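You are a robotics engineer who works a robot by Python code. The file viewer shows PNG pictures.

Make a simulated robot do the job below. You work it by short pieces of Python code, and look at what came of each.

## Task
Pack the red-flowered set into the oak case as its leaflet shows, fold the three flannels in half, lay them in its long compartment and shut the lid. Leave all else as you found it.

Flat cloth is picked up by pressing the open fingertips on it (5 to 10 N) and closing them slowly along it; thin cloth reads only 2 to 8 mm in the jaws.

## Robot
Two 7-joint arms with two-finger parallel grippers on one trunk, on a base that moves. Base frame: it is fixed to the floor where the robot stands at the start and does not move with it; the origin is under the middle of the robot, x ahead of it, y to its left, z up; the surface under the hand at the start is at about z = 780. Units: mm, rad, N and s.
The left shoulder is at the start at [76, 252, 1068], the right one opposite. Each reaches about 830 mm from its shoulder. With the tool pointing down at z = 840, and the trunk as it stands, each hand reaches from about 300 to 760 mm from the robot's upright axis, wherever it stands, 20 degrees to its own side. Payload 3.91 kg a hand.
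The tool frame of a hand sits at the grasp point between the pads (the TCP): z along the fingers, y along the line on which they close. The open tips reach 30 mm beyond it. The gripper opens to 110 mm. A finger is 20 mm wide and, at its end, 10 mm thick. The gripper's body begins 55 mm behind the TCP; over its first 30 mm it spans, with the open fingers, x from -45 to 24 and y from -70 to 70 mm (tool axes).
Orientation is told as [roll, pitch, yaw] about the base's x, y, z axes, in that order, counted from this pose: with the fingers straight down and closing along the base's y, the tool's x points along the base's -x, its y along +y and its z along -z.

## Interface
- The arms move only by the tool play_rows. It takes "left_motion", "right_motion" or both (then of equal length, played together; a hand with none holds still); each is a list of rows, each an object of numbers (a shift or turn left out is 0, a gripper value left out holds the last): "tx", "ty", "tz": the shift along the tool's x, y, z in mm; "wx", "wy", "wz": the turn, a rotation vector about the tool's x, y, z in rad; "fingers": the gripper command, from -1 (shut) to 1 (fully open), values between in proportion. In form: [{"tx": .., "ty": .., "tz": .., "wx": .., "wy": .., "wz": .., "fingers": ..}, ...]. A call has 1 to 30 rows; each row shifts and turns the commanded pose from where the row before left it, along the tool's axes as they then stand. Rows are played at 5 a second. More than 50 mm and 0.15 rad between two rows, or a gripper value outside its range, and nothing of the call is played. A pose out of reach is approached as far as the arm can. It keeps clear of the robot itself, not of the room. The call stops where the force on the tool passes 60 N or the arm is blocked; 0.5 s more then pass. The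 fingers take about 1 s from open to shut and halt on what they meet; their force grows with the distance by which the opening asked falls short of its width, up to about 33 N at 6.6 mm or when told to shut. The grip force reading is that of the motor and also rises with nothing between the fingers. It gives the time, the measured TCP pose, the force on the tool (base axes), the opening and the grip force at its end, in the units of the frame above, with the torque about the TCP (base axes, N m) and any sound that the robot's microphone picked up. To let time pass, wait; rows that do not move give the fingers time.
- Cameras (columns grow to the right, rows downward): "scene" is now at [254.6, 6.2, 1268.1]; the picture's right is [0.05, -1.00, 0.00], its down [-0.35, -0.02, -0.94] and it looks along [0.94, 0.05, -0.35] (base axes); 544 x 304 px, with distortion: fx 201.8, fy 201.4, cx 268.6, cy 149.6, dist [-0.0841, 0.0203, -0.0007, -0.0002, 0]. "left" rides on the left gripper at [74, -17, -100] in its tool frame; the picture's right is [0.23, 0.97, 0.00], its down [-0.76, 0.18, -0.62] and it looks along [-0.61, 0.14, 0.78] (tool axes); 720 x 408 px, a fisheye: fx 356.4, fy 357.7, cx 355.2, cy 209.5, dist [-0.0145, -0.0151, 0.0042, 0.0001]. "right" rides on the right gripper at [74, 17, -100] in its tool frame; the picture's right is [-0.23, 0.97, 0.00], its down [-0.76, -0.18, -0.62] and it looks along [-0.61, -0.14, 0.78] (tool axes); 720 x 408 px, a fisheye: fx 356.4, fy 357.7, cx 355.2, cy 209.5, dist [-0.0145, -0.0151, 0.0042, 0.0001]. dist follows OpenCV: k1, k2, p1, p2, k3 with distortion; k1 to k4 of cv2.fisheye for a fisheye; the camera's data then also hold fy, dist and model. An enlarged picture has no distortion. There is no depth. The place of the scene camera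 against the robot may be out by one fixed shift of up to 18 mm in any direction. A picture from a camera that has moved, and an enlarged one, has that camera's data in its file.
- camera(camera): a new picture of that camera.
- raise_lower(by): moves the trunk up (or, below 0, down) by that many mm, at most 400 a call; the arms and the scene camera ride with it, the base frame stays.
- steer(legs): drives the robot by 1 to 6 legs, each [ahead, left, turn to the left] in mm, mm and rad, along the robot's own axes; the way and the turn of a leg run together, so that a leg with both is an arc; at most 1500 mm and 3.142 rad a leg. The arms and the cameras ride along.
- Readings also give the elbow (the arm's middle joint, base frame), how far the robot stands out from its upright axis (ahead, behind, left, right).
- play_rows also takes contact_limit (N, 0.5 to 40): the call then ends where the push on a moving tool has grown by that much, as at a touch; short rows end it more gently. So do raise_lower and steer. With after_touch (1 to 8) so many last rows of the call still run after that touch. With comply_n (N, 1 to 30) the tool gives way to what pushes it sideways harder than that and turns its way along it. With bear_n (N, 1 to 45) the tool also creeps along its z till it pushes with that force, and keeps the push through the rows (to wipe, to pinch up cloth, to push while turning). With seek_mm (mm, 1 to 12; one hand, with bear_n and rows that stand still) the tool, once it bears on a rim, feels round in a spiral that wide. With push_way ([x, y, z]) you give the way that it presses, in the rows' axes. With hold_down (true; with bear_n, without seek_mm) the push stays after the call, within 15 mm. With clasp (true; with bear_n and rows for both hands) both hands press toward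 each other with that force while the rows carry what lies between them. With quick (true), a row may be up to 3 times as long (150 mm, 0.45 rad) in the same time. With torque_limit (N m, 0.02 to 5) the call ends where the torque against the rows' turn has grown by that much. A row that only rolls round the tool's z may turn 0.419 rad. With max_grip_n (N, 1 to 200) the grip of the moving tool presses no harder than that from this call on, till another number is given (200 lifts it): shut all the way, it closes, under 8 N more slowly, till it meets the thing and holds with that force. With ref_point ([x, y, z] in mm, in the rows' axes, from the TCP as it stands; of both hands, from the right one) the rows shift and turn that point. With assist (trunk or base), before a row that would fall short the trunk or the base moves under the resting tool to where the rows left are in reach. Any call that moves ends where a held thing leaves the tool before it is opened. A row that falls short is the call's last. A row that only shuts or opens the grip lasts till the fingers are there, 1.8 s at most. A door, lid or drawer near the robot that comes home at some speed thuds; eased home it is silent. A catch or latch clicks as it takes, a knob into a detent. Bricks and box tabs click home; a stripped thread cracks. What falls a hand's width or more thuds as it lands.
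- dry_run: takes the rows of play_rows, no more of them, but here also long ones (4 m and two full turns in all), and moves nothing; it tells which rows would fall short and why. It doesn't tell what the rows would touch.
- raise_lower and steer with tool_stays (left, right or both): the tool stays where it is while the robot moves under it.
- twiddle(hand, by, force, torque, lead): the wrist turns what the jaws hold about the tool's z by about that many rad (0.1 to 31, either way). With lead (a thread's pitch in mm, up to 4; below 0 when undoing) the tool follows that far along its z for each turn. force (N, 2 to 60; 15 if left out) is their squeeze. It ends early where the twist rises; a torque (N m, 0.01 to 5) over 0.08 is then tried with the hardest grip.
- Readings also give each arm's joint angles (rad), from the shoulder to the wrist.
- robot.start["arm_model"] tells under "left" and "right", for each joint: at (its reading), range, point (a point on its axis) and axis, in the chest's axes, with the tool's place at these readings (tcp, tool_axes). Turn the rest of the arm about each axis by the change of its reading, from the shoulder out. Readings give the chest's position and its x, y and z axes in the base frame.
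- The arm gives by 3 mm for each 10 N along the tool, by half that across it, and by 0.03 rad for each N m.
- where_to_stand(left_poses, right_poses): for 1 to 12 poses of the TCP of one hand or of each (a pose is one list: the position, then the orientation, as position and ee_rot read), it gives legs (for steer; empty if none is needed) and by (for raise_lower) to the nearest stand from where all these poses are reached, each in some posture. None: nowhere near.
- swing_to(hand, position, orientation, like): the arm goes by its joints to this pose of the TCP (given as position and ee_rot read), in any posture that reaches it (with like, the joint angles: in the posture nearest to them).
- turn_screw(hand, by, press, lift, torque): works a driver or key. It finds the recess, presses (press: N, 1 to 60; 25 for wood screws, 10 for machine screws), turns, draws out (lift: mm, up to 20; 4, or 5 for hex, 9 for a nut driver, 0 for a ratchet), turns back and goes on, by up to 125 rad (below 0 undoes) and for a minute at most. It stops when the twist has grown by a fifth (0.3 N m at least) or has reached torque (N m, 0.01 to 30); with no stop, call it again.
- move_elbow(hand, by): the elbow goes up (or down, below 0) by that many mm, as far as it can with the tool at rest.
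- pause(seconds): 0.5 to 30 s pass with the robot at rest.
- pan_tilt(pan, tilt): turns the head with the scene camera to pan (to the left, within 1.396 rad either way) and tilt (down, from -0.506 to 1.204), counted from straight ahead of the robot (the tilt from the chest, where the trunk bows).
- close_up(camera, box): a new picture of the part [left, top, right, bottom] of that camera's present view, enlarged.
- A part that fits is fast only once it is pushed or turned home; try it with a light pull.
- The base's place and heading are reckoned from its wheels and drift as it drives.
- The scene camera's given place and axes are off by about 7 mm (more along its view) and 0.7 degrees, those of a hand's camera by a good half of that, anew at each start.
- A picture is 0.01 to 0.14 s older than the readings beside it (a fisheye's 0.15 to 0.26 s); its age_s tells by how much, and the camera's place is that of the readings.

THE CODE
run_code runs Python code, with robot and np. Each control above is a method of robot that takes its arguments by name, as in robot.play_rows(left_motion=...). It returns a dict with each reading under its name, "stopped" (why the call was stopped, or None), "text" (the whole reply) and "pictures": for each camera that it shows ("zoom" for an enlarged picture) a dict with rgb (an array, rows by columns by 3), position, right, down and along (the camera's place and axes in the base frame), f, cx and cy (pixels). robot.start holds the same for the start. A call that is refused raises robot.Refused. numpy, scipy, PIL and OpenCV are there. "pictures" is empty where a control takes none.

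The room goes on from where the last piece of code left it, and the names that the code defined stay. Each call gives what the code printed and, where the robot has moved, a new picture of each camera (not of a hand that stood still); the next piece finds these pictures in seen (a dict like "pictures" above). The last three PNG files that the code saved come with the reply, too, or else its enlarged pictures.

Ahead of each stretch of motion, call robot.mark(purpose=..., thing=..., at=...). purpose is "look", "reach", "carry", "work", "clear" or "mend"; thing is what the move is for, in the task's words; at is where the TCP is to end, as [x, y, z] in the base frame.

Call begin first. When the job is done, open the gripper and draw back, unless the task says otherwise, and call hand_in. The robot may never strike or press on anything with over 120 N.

Request:
begin()

```text
The code runs in /workdir/runs/start0.
clock: 0.0
left_position: [330.3, 160.0, 1160.7]
left_ee_rot: [0.003, 0.0, 0.005]
left_wrist_force: [0.0, 0.0, 0.0]
left_wrist_torque: [0.0, 0.0, 0.0]
left_gripper_width: 110.0
left_gripper_force: 0.0
left_joint angles: [2.773, 0.7, -1.342, 2.023, 2.334, -1.881, 1.511]
left_elbow: [290.0, 443.8, 1238.1]
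right_position: [391.0, -191.2, 1181.5]
right_ee_rot: [0.005, 0.002, -0.005]
right_wrist_force: [0.0, 0.0, 0.0]
right_wrist_torque: [0.0, 0.0, 0.0]
right_gripper_width: 110.0
right_gripper_force: 0.0
right_joint angles: [2.855, 0.724, -1.52, 1.815, -0.876, 1.916, -1.904]
right_elbow: [276.0, -450.0, 1248.2]
trunk travel left (down, up): [-331.0, 183.0]
robot x, y, heading: [-3.1, -1.4, -0.002]
stands out: [440.0, 310.0, 510.0, 520.0]
chest position: [58.9, -0.0, 1078.8]
chest axes: [[0.849, 0.0, -0.5283], [0.0, 1.0, 0.0], [0.5283, 0.0, 0.849]]
head pan, tilt: [0.054, 0.356]
at 0 s; pictures: scene, right, left
```

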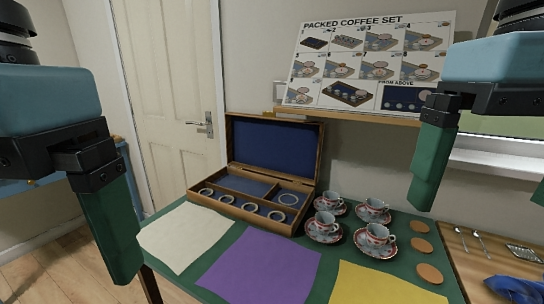

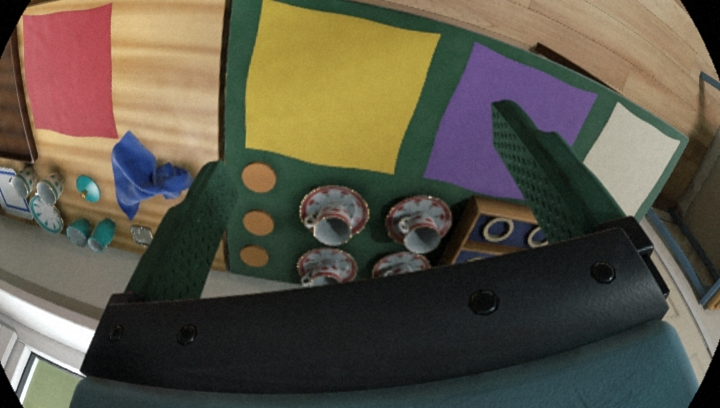

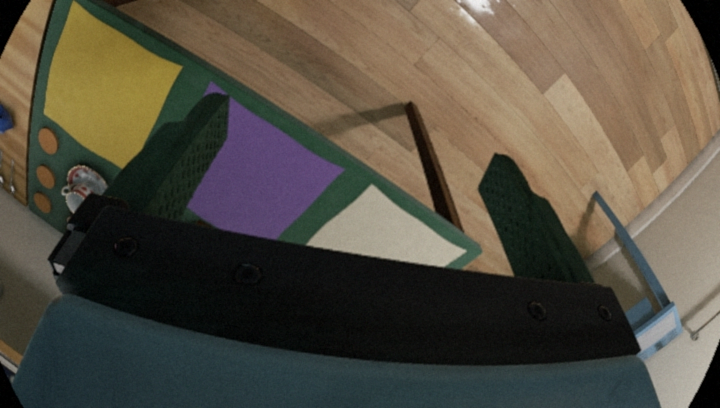

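```python
from PIL import Image
import numpy as np, json
def save(pic,name,scale=1):
    im=Image.fromarray(np.asarray(pic['rgb']).astype('uint8'))
    if scale!=1: im=im.resize((int(im.width*scale),int(im.height*scale)),Image.LANCZOS)
    im.save(name)
r=robot.close_up(camera='scene',box=[275,5,465,120])
print(r['text']); z=r['pictures']['zoom']; print({k:(v if k!='rgb' else v.shape) for k,v in z.items()})
save(z,'a.png')
r=robot.close_up(camera='scene',box=[170,100,350,250]); save(r['pictures']['zoom'],'b.png')
r=robot.close_up(camera='scene',box=[290,180,460,300]); save(r['pictures']['zoom'],'c.png')
print(robot.start.keys())
print({k:v for k,v in robot.start['pictures']['scene'].items() if k!='rgb'})
print(robot.start['arm_model'])
```

```text
2.40 times; it has an f, cx and cy of its own
{'position': array([ 254.6,    6.2, 1268.1]), 'right': array([ 0.0533, -0.9986,  0.    ]), 'down': array([-0.3474, -0.0185, -0.9375]), 'along': array([ 0.9362,  0.05  , -0.3479]), 'f': 483.4, 'cx': 7.2, 'cy': 378.1, 'age_s': 0.038, 'rgb': (307, 544, 3)}
dict_keys(['stopped', 'text', 'clock', 'left_position', 'left_ee_rot', 'left_wrist_force', 'left_wrist_torque', 'left_gripper_width', 'left_gripper_force', 'left_joint angles', 'left_elbow', 'right_position', 'right_ee_rot', 'right_wrist_force', 'right_wrist_torque', 'right_gripper_width', 'right_gripper_force', 'right_joint angles', 'right_elbow', 'trunk travel left (down, up)', 'robot x, y, heading', 'stands out', 'chest position', 'chest axes', 'head pan, tilt', 'pictures', 'arm_model'])
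{'position': array([ 254.6,    6.2, 1268.1]), 'right': array([ 0.0533, -0.9986,  0.    ]), 'down': array([-0.3474, -0.0185, -0.9375]), 'along': array([ 0.9362,  0.05  , -0.3479]), 'f': 201.8, 'cx': 268.6, 'cy': 149.6, 'fy': 201.4, 'dist': array([-0.0841,  0.0203, -0.0007, -0.0002,  0.    ]), 'model': 'radial', 'age_s': 0.038}
{'left': {'at': [2.77298, 0.70005, -1.34129, 2.02231, 2.33281, -1.88059, 1.51093], 'range': [[-1.15192, 2.96706], [-0.40143, 2.56563], [-2.56563, 2.56563], [0.03491, 2.51327], [-2.86234, 2.86234], [-2.00713, 2.00713], [-3.00197, 3.00197]], 'point': [[20.0, 182.0, 0.0], [20.0, 252.0, 0.0], [47.5, 316.3, 71.2], [112.1, 444.1, 257.4], [109.2, 358.2, 313.8], [86.7, 159.5, 374.2], [115.7, 159.6, 327.5]], 'axis': [[0.0, -1.0, 0.0], [-0.9328, 0.0, 0.3604], [-0.2756, -0.6443, -0.7134], [0.9612, -0.174, -0.2142], [0.1077, 0.9512, -0.2891], [-0.8474, -0.0642, -0.5271], [-0.5281, -0.0027, 0.8492]], 'slides': [False, False, False, False, False, False, False], 'tcp': [187.0, 160.0, 212.9], 'tool_axes': [[-0.8492, -0.0045, -0.5281], [-0.0052, 1.0, -0.0001], [0.5281, 0.0027, -0.8492]]}, 'right': {'at': [2.85536, 0.72518, -1.52088, 1.81497, -0.87528, 1.91672, -1.90398], 'range': [[-1.15192, 2.96706], [-0.40143, 2.56563], [-2.56563, 2.56563], [0.03491, 2.51327], [-2.86234, 2.86234], [-2.00713, 2.00713], [-3.00197, 3.00197]], 'point': [[20.0, -182.0, 0.0], [20.0, -252.0, 0.0], [41.1, -318.2, 71.7], [94.5, -450.3, 258.4], [109.9, -377.1, 328.9], [127.5, -192.1, 424.3], [156.4, -191.8, 377.6]], 'axis': [[0.0, -1.0, 0.0], [0.9593, 0.0, -0.2824], [0.2113, -0.6632, 0.7179], [-0.9675, -0.0374, 0.2503], [0.0839, 0.8856, 0.4567], [-0.8032, 0.3314, -0.4951], [0.5264, 0.0057, -0.8502]], 'slides': [False, False, False, False, False, False, False], 'tcp': [227.5, -191.0, 262.8],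 'tool_axes': [[-0.8502, 0.0047, -0.5264], [0.001, 1.0, 0.0073], [0.5264, 0.0057, -0.8502]]}}
at 0 s; pictures: a.png, b.png, c.png
```

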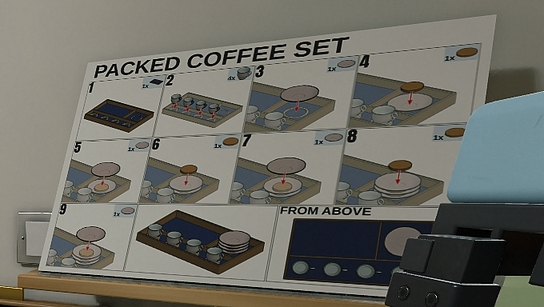

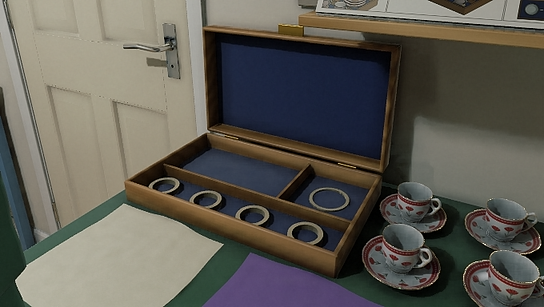

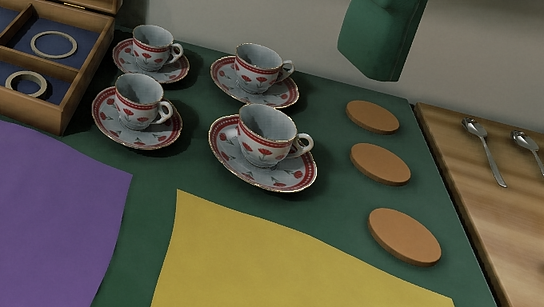

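```python
def cu(cam,box,name,scale=2):
    r=robot.close_up(camera=cam,box=box); z=r['pictures']['zoom']; save(z,name,scale); return z
cu('scene',[290,22,370,67],'a.png')
cu('scene',[360,20,450,65],'b.png')
cu('scene',[280,48,370,95],'c.png')
```

```text
at 0 s; pictures: a.png, b.png, c.png
```

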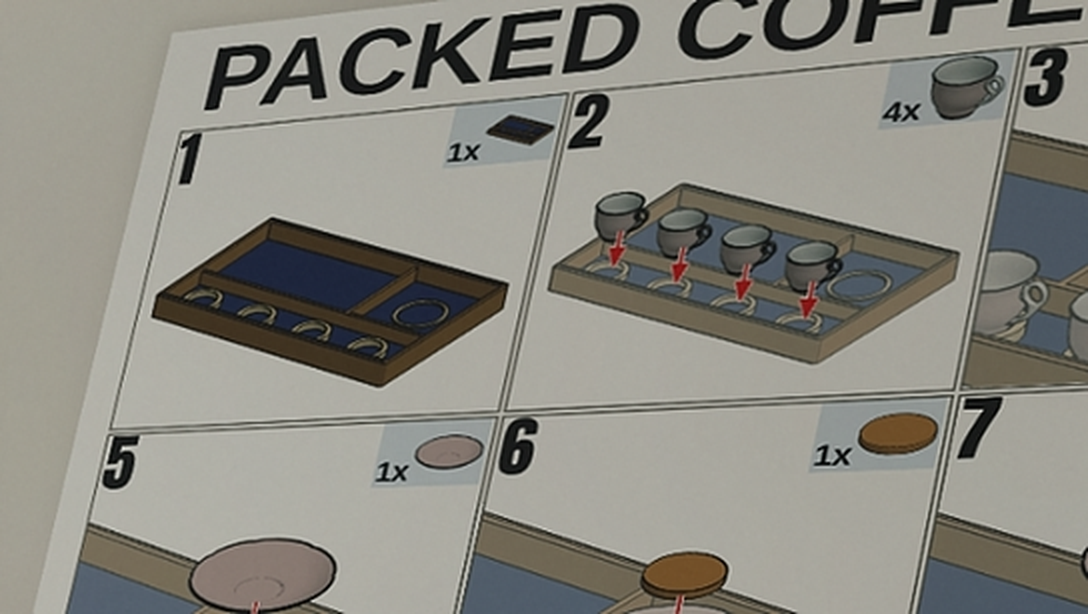

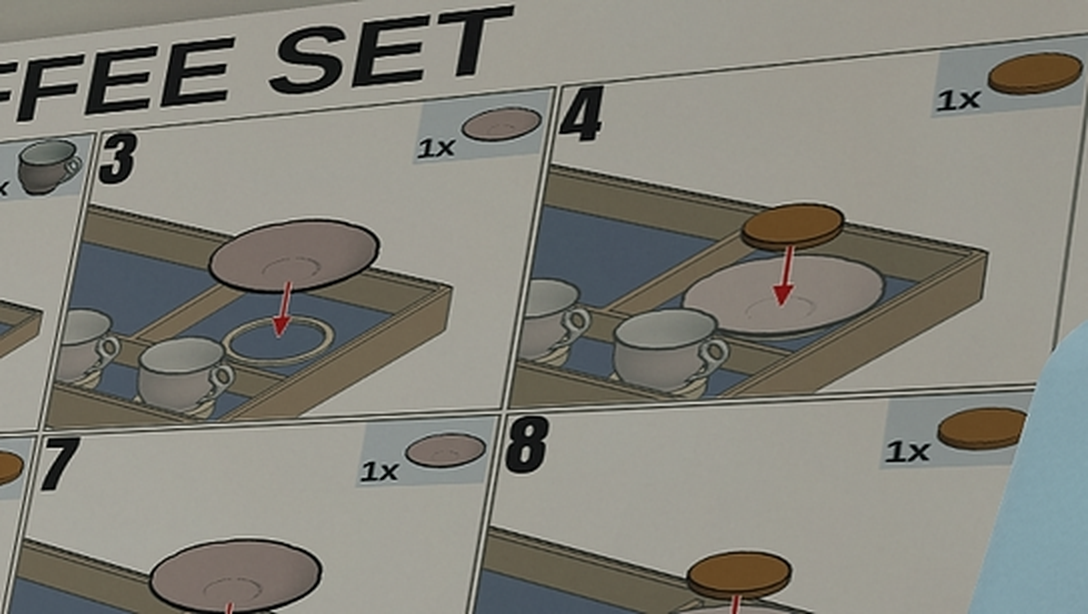

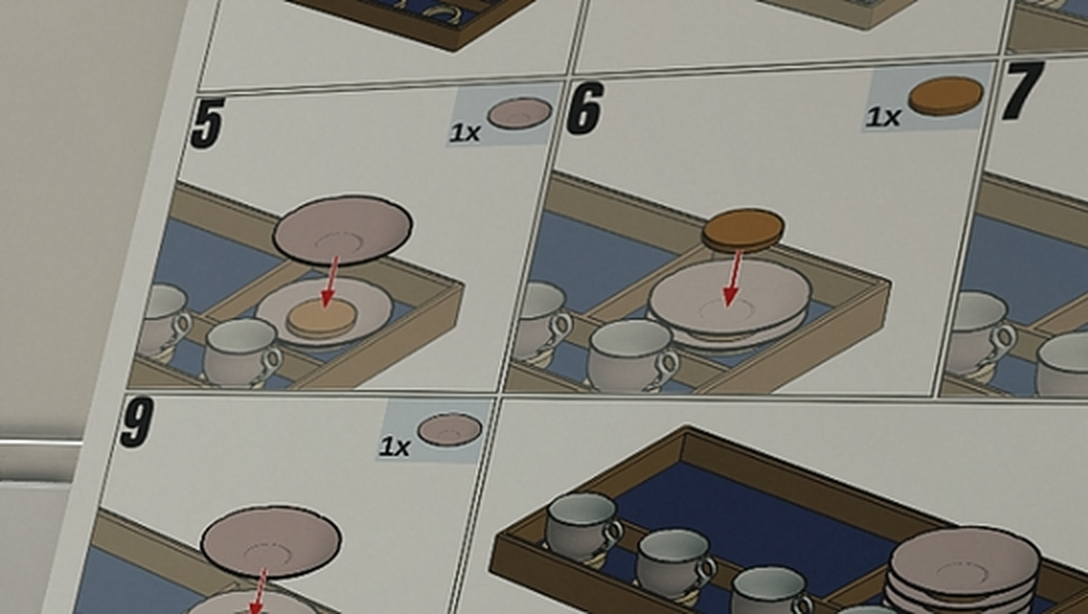

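```python
cu('scene',[280,72,370,115],'a.png')
cu('scene',[360,48,450,95],'b.png')
cu('scene',[365,75,445,120],'c.png')
```

```text
at 0 s; pictures: a.png, b.png, c.png
```

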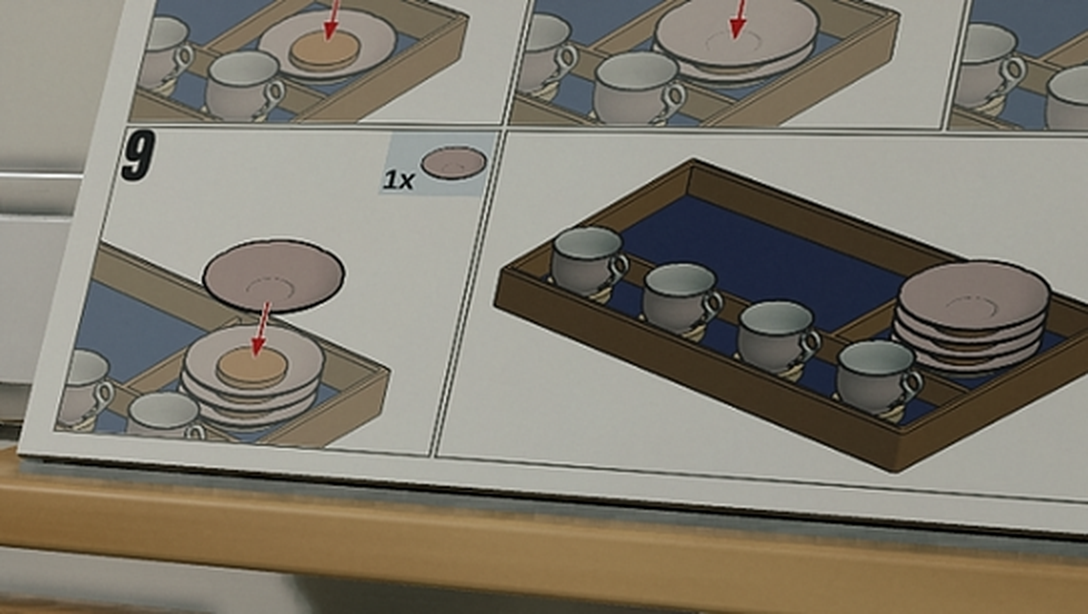

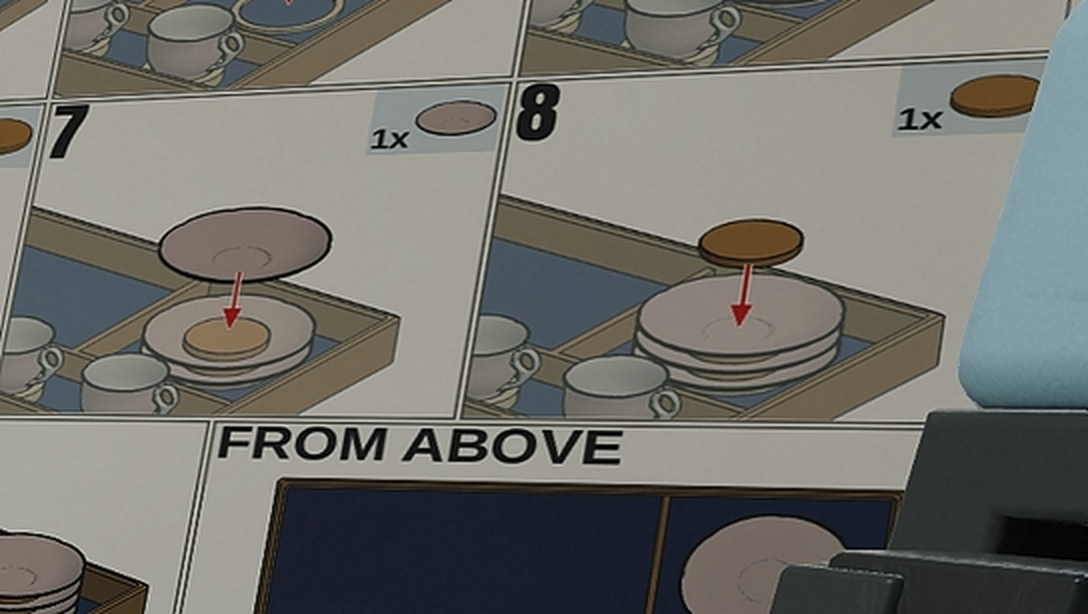

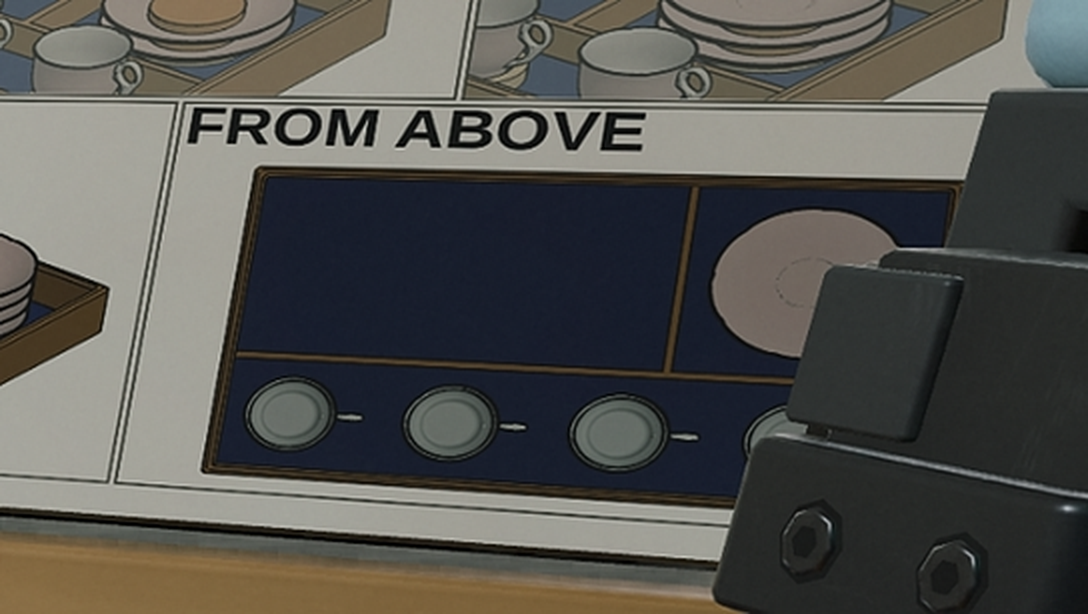

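```python
import cv2
from scipy.spatial.transform import Rotation as Rot
def camR(p): return np.stack([p['right'],p['down'],p['along']],1)
def Kof(p): return np.array([[p['f'],0,p['cx']],[0,p.get('fy',p['f']),p['cy']],[0,0,1.]])
def proj(p,P):
    P=np.asarray(P,float); sh=P.shape[:-1]
    X=(P.reshape(-1,3)-p['position'])@camR(p)
    m=p.get('model',None); d=p.get('dist',None)
    fx=p['f']; fy=p.get('fy',fx)
    if m is not None and 'fish' in m:
        r=np.hypot(X[:,0],X[:,1]); th=np.arctan2(r,X[:,2])
        td=th*(1+d[0]*th**2+d[1]*th**4+d[2]*th**6+d[3]*th**8)
        s=td/np.maximum(r,1e-9); x=X[:,0]*s; y=X[:,1]*s
        x[th>1.5]=1e3
    else:
        zz=np.maximum(X[:,2],1e-3); x=X[:,0]/zz; y=X[:,1]/zz
        if d is not None:
            r2=x*x+y*y; k=1+d[0]*r2+d[1]*r2**2+d[4]*r2**3
            x,y=x*k+2*d[2]*x*y+d[3]*(r2+2*x*x), y*k+d[2]*(r2+2*y*y)+2*d[3]*x*y
    return np.stack([fx*x+p['cx'],fy*y+p['cy']],-1).reshape(*sh,2)
def ray(p,uv):
    uv=np.asarray(uv,float).reshape(-1,1,2)
    m=p.get('model',None); d=p.get('dist',None)
    if m is not None and 'fish' in m:
        x=(uv[:,0,0]-p['cx'])/p['f']; y=(uv[:,0,1]-p['cy'])/p['fy']; td=np.hypot(x,y); th=td.copy()
        for _ in range(20): th=td/(1+d[0]*th**2+d[1]*th**4+d[2]*th**6+d[3]*th**8)
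        s=np.sin(th)/np.maximum(td,1e-9); D=np.stack([x*s,y*s,np.cos(th)],1)
    else:
        if d is not None:
            n=cv2.undistortPointsIter(uv,Kof(p),np.asarray(d,float),None,None,(3,100,1e-9))[:,0]
        else: n=np.stack([(uv[:,0,0]-p['cx'])/p['f'],(uv[:,0,1]-p['cy'])/p.get('fy',p['f'])],1)
        D=np.c_[n,np.ones(len(n))]
    D=D@camR(p).T
    return D/np.linalg.norm(D,axis=1,keepdims=True)
def onz(p,uv,z):
    D=ray(p,uv); t=(z-p['position'][2])/D[:,2]
    return np.squeeze(p['position']+D*t[:,None])
def tri(obs):
    A=np.zeros((3,3)); b=np.zeros(3)
    for p,uv in obs:
        d=ray(p,uv)[0]; M=np.eye(3)-np.outer(d,d); A+=M; b+=M@p['position']
    X=np.linalg.solve(A,b)
    res=[np.linalg.norm(np.cross(X-p['position'],ray(p,uv)[0])) for p,uv in obs]
    return X,np.round(res,1)
def ortho(p,z,xr,yr,s=1.0,grid=50,name=None):
    # x up, y left
    xs=np.arange(xr[1],xr[0],-1/s); ys=np.arange(yr[1],yr[0],-1/s)
    Y,X=np.meshgrid(ys,xs); uv=proj(p,np.stack([X,Y,np.full_like(X,z)],-1)).astype('float32')
    im=cv2.remap(np.ascontiguousarray(p['rgb']).astype('uint8'),uv[...,0],uv[...,1],cv2.INTER_CUBIC)
    if grid:
        ov=im.copy()
        for x in np.arange(np.ceil(xr[0]/grid)*grid,xr[1],grid):
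            v=int(round((xr[1]-x)*s)); cv2.line(ov,(0,v),(im.shape[1],v),(255,255,255),1); cv2.putText(im,str(int(x)),(2,v-2),0,0.4,(255,255,0),1); cv2.putText(ov,str(int(x)),(2,v-2),0,0.4,(255,255,0),1)
        for y in np.arange(np.ceil(yr[0]/grid)*grid,yr[1],grid):
            u=int(round((yr[1]-y)*s)); cv2.line(ov,(u,0),(u,im.shape[0]),(255,255,255),1); cv2.putText(im,str(int(y)),(u+2,12),0,0.4,(255,255,0),1); cv2.putText(ov,str(int(y)),(u+2,12),0,0.4,(255,255,0),1)
        im=cv2.addWeighted(im,0.75,ov,0.25,0)
    if name: Image.fromarray(im).save(name)
    return im
S0=robot.start['pictures']
np.set_printoptions(precision=2,suppress=True,linewidth=160)
print(S0['right']['model'])
ortho(S0['scene'],780,(200,1250),(-700,700),0.9,100,'a.png')
ortho(S0['right'],780,(200,1250),(-700,700),0.9,100,'b.png')
ortho(S0['left'],780,(200,1250),(-700,700),0.9,100,'c.png');
```

```text
fisheye
at 0 s; pictures: a.png, b.png, c.png
```

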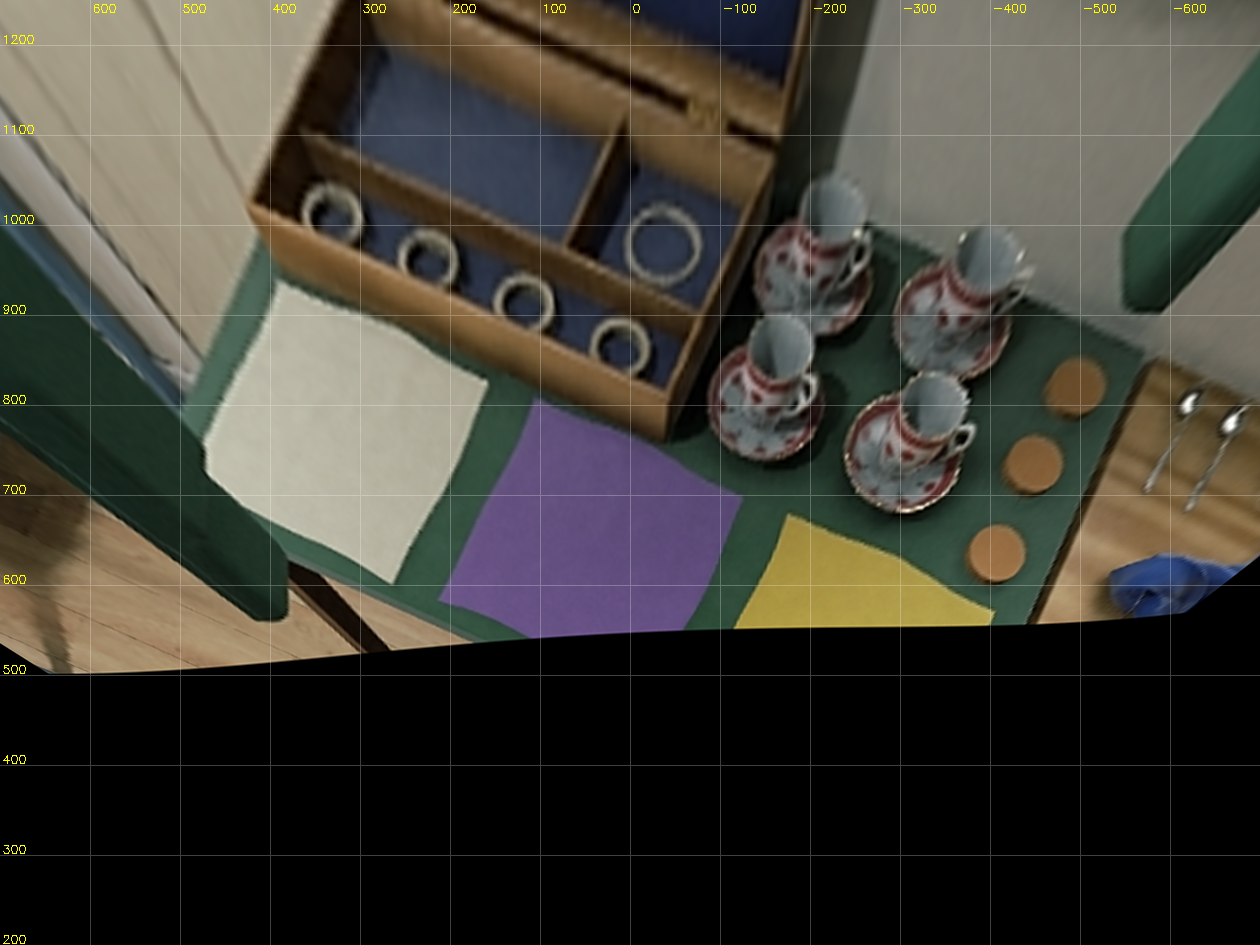

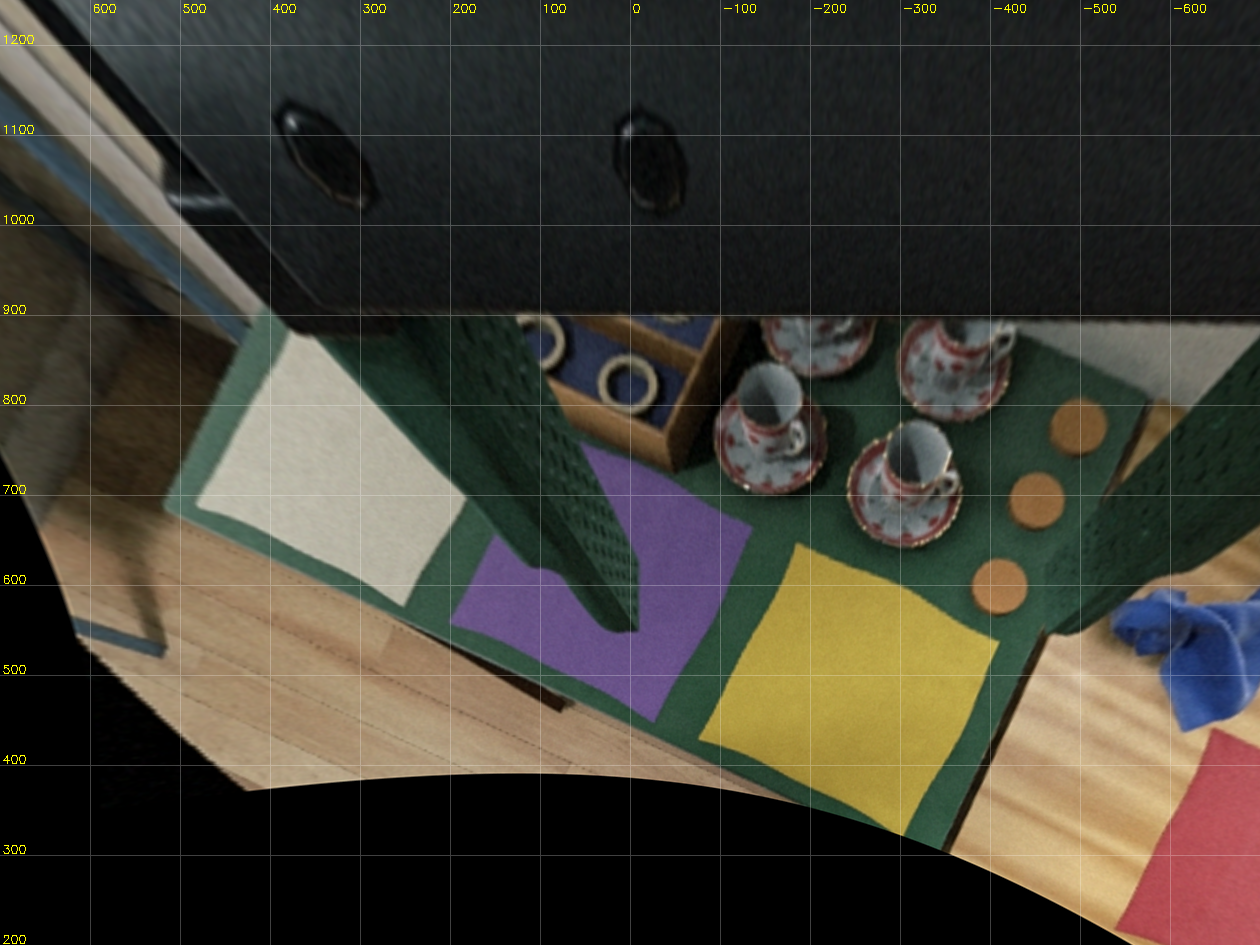

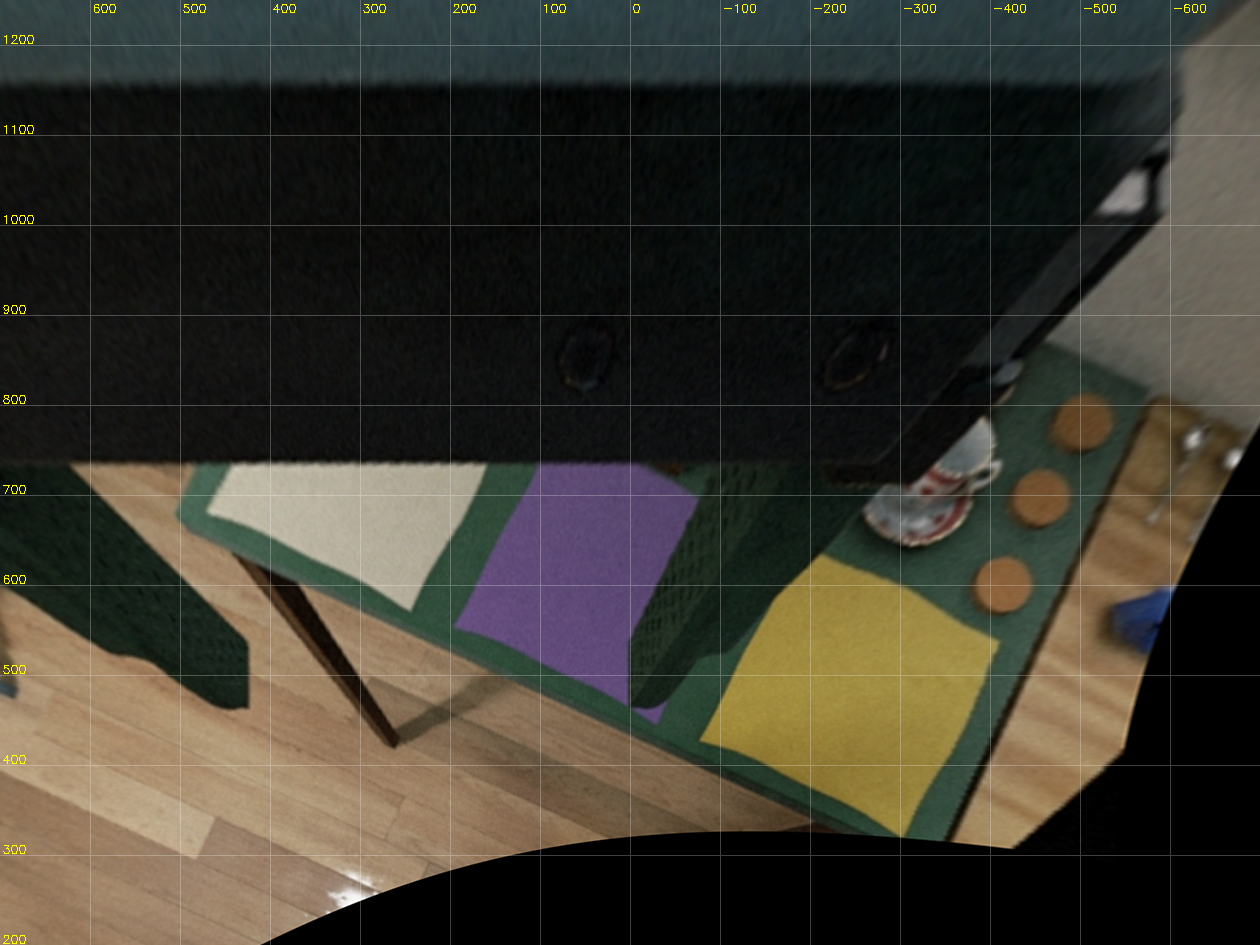

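```python
Z={}
Z['s_cups']=cu('scene',[298,185,402,265],'a.png')
Z['r_cups']=cu('right',[285,175,465,290],'b.png')
Z['s_case']=cu('scene',[180,150,325,245],'c.png')
```

```text
at 0 s; pictures: a.png, b.png, c.png
```

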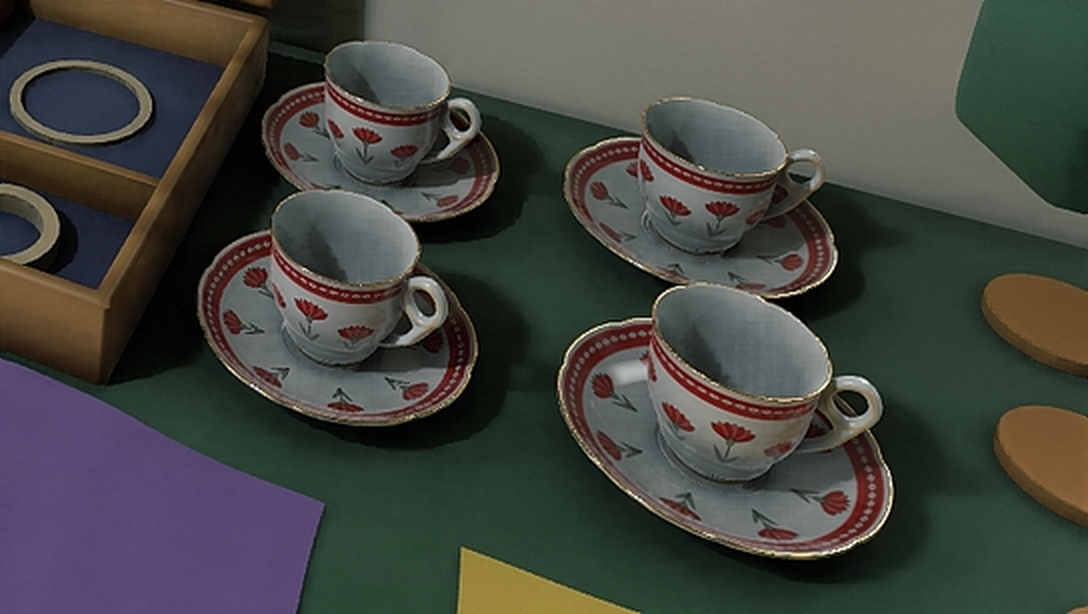

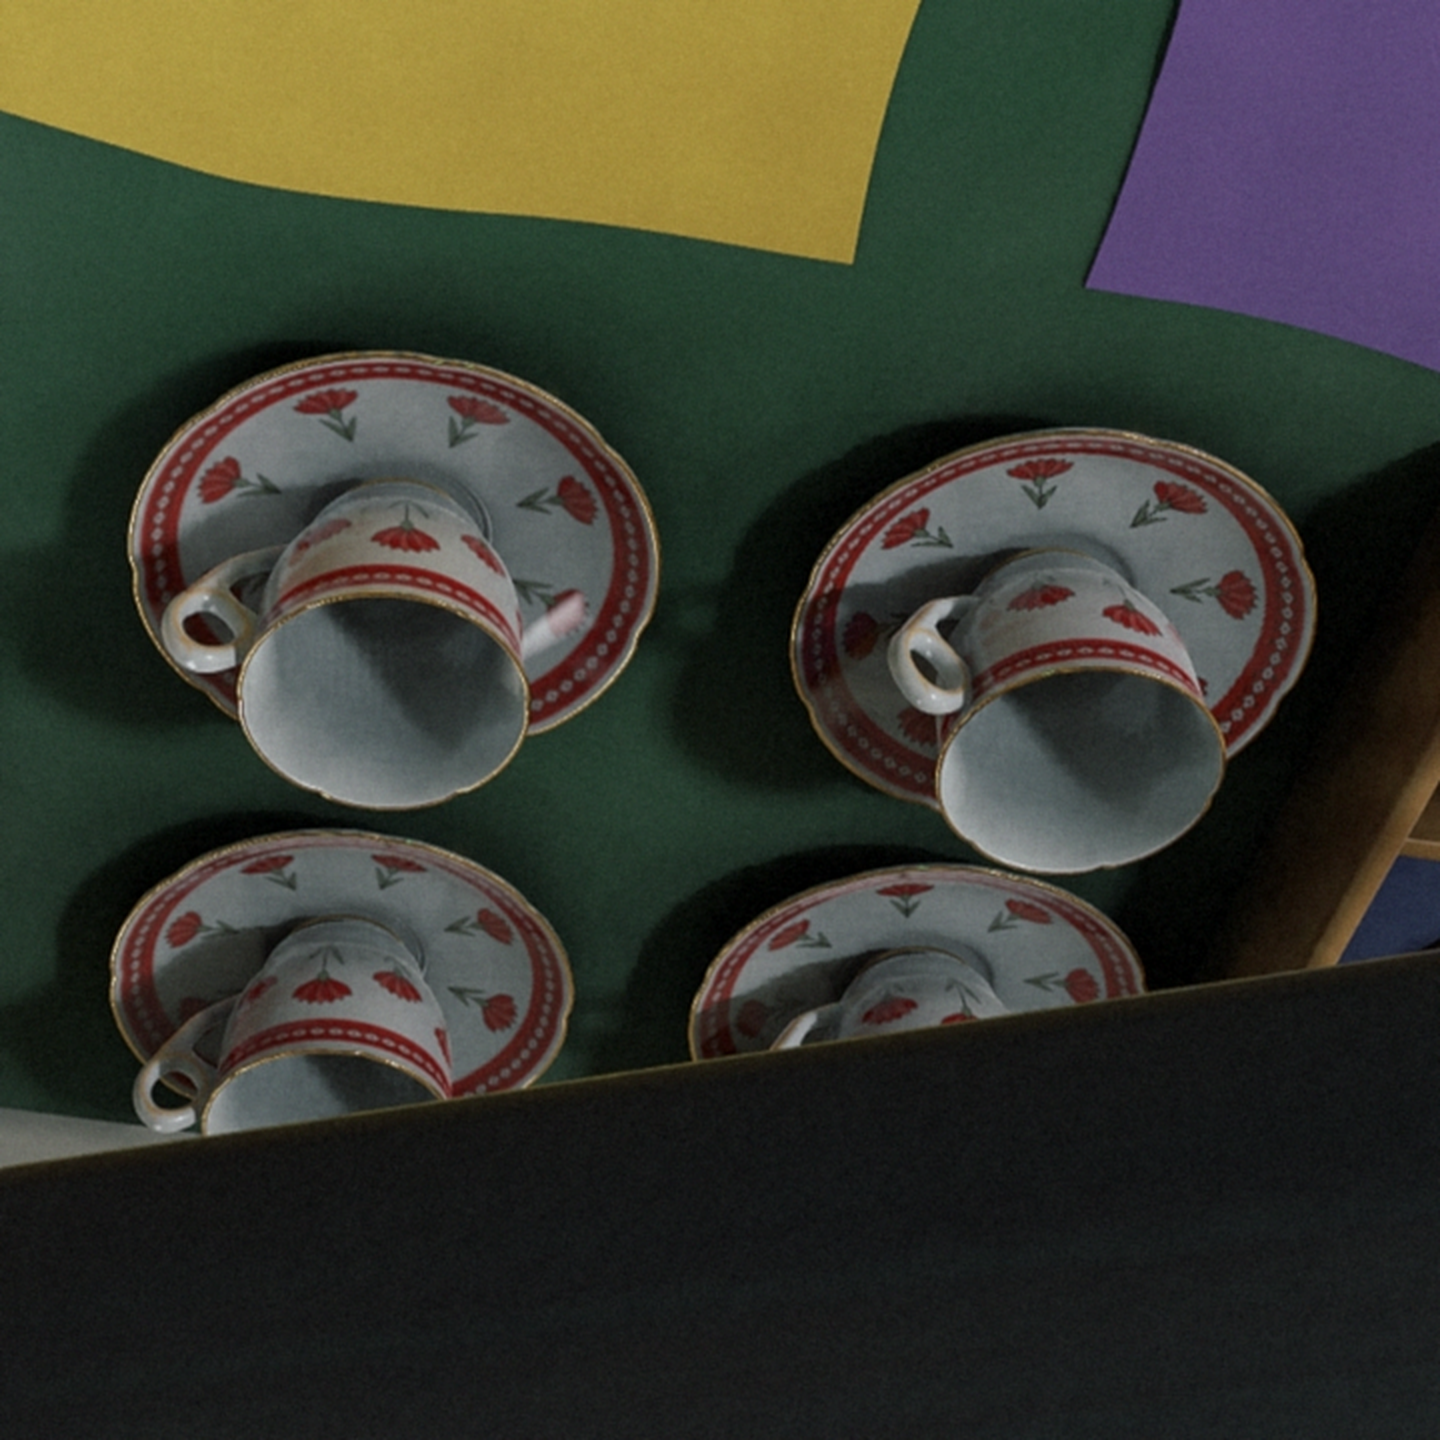

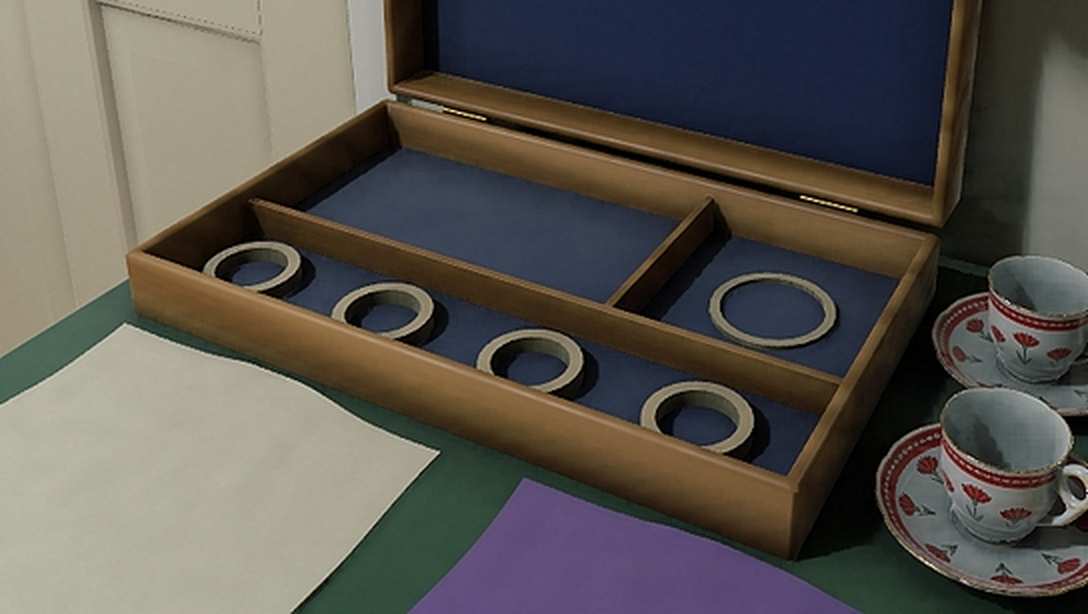

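```python
Z['s_lid']=cu('scene',[215,95,345,190],'a.png')
Z['r_other']=cu('right',[0,0,260,270],'b.png')
Z['s_shelf']=cu('scene',[250,80,480,200],'c.png')
```

```text
at 0 s; pictures: a.png, b.png, c.png
```

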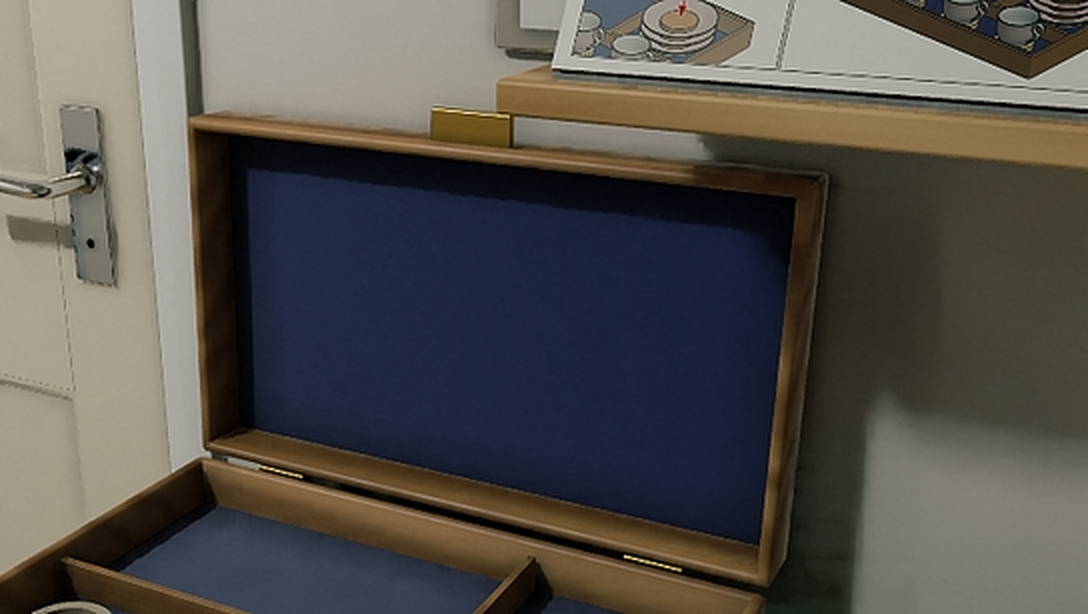

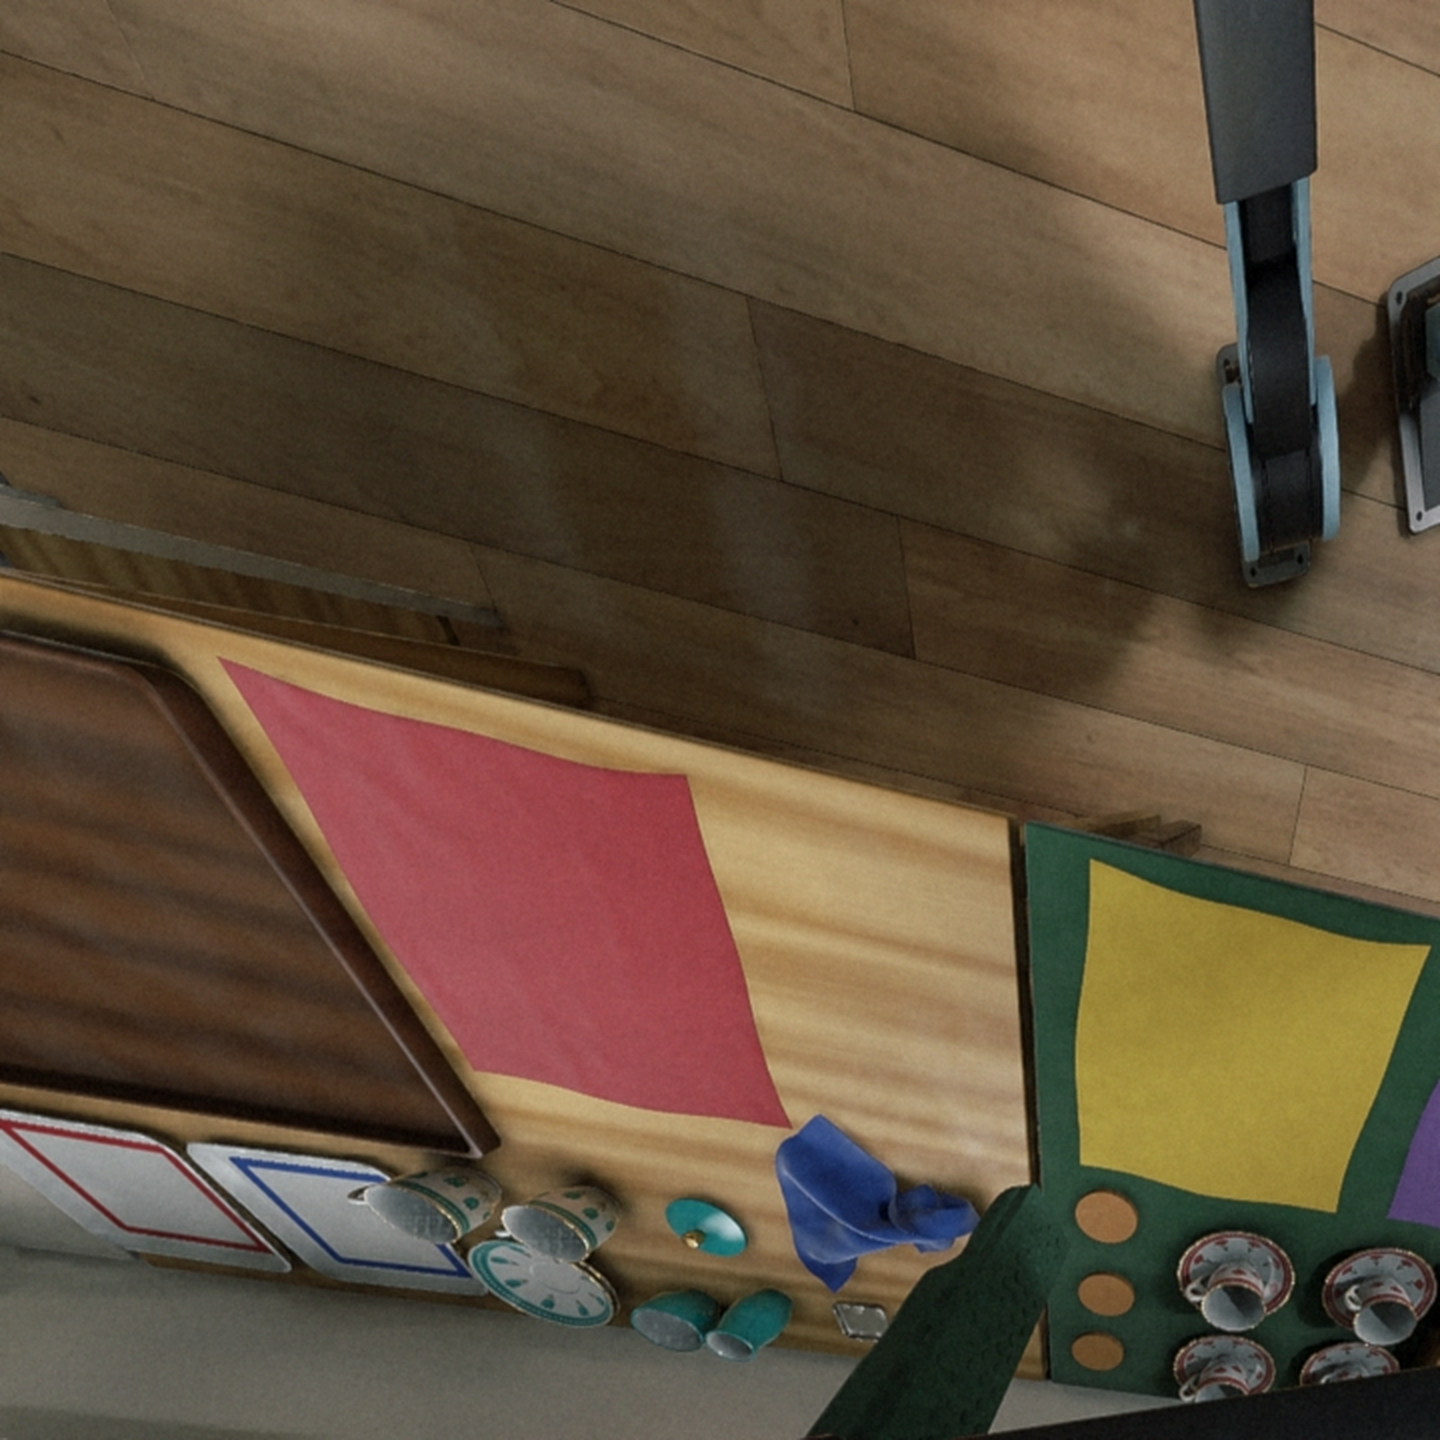

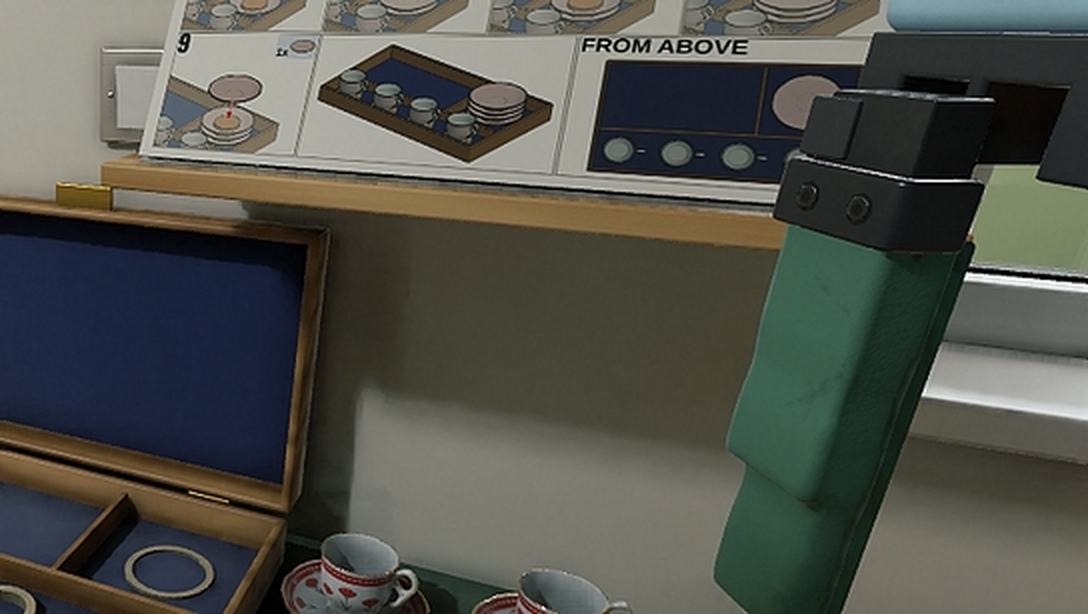

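```python
import copy
from scipy.optimize import least_squares
def o2w(u,v,s=0.9,xr=(200,1250),yr=(-700,700),z=780): return np.array([xr[1]-v/s,yr[1]-u/s,z])
# corners in ortho pictures: scene, right
pairs=[((393,583),(403,606)),((439,599),(450,623)),((742,496),(752,527)),((788,514),(796,543)),((995,612),(1000,641)),((996,553),(999,586)),((1033,464),(1037,500)),((1076,387),(1079,426)),((669,441),(674,472))]
sc=S0['scene']
uv=np.array([proj(sc,o2w(*a)) for a,b in pairs]); W=np.array([o2w(*b) for a,b in pairs])
def adj(p,x):
    q=dict(p); R=camR(p)@Rot.from_rotvec(x[3:6]).as_matrix()
    q['position']=p['position']+x[:3]; q['right'],q['down'],q['along']=R.T; return q
def f(x): return np.r_[((proj(adj(sc,x),W)-uv)/0.7).ravel(),x[:3]/12,x[3:]/0.01]
s=least_squares(f,np.zeros(6)); print(s.x[:3],np.degrees(s.x[3:]),s.fun)
xs0=s.x
zc=adj(Z['s_case'],xs0); zl=adj(Z['s_lid'],xs0); zs=adj(Z['s_shelf'],xs0)
def H(u,v): return ((u+0.5)/2-0.5,(v+0.5)/2-0.5)
FRb=onz(zc,H(793,559),780); FLb=onz(zc,H(134,311),780); print(FRb,FLb,np.linalg.norm(FRb-FLb))
def height_at(p,uv,xy):
    d=ray(p,uv)[0]; t=((np.array(xy[:2])-p['position'][:2])@d[:2])/(d[:2]@d[:2]); return p['position']+t*d
print(height_at(zc,H(795,487),FRb),height_at(zc,H(127,253),FLb))
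zt=height_at(zc,H(795,487),FRb)[2]
C=[onz(zc,H(*a),zt) for a in [(795,487),(127,253),(386,100),(941,235)]]
print(np.array(C))
e=C[1]-C[0]; print(np.degrees(np.arctan2(e[1],e[0]))-90, np.linalg.norm(e), np.linalg.norm(C[3]-C[0]),np.linalg.norm(C[2]-C[1]))
for a in [(680,510),(310,-345)]: print(a)
TH=np.arctan2(e[1],e[0])-np.pi/2
U=np.array([np.cos(TH),np.sin(TH),0]); V=np.array([-np.sin(TH),np.cos(TH),0])
def t_(P): P=np.asarray(P,float); return np.stack([P@U,P@V,P[...,2]],-1)
print(t_(np.array(C)))
for n,a in dict(tFL=(165,510),tFR=(942,850),tBR=(1150,395),c1=(196,506),c2=(403,606),p1=(450,623),p2=(654,721),p3=(752,527),y1=(698,739),y2=(902,835),y3=(1000,641),y4=(796,543),d1=(999,586),d2=(1037,500),d3=(1079,426)).items(): print(n,t_(o2w(*a)))
for a in [(770,437),(905,489),(818,321),(954,364)]: print('saucer',t_(onz(S0['right'],proj(S0['right'],o2w(*a)),800)))
for a in [(252,261),(381,307),(530,354),(697,410),(772,305)]: print('ring',t_(onz(zc,H(*a),800)))
```

```text
[-19.56  -6.46  -0.85] [-0.72  0.58  0.37] [-0.36 -0.32  0.46  0.14  1.2   0.48  0.27 -0.51 -0.23 -1.13 -0.2   0.61  0.67  0.56  0.57  0.49 -2.26  0.17 -1.63 -0.54 -0.07 -1.26  1.01  0.64]
[722.35 -50.47 780.  ] [915.74 367.82 780.  ] 460.83757417274455
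[722.43 -49.71 825.24] [916.65 366.13 823.7 ]
[[ 722.43  -49.71  825.24]
 [ 914.29  364.87  825.24]
 [1144.17  252.06  825.24]
 [ 955.68 -160.55  825.24]]
-24.83409281427265 456.8173677872687 258.2541330128215 256.0700751463602
(680, 510)
(310, -345)
[[676.5  258.3  825.24]
 [676.5  715.12 825.24]
 [932.5  709.3  825.24]
 [934.74 255.67 825.24]]
tFL [403.15 755.88 780.  ]
tFR [ 422.9  -186.28  780.  ]
tBR [ 978.77 -183.69  780.  ]
c1 [421.65 726.49 780.  ]
c2 [417.41 471.09 780.  ]
p1 [422.2  415.77 780.  ]
p2 [418.58 164.33 780.  ]
p3 [659.93 156.04 780.  ]
y1 [420.96 111.56 780.  ]
y2 [ 419.36 -138.94  780.  ]
y3 [ 660.71 -147.23  780.  ]
y4 [664.33 104.21 780.  ]
d1 [ 715.71 -120.56  780.  ]
d2 [ 820.16 -118.74  780.  ]
d3 [ 914.38 -126.56  780.  ]
saucer [743.4  171.79 800.  ]
saucer [753.54  17.74 800.  ]
saucer [877.25 177.3  800.  ]
saucer [896.56  26.31 800.  ]
ring [734.12 667.59 800.  ]
ring [731.63 557.11 800.  ]
ring [734.04 447.69 800.  ]
ring [733.89 337.66 800.  ]
ring [845.81 337.92 800.  ]
at 0 s; pictures: none, as the robot has not moved
```

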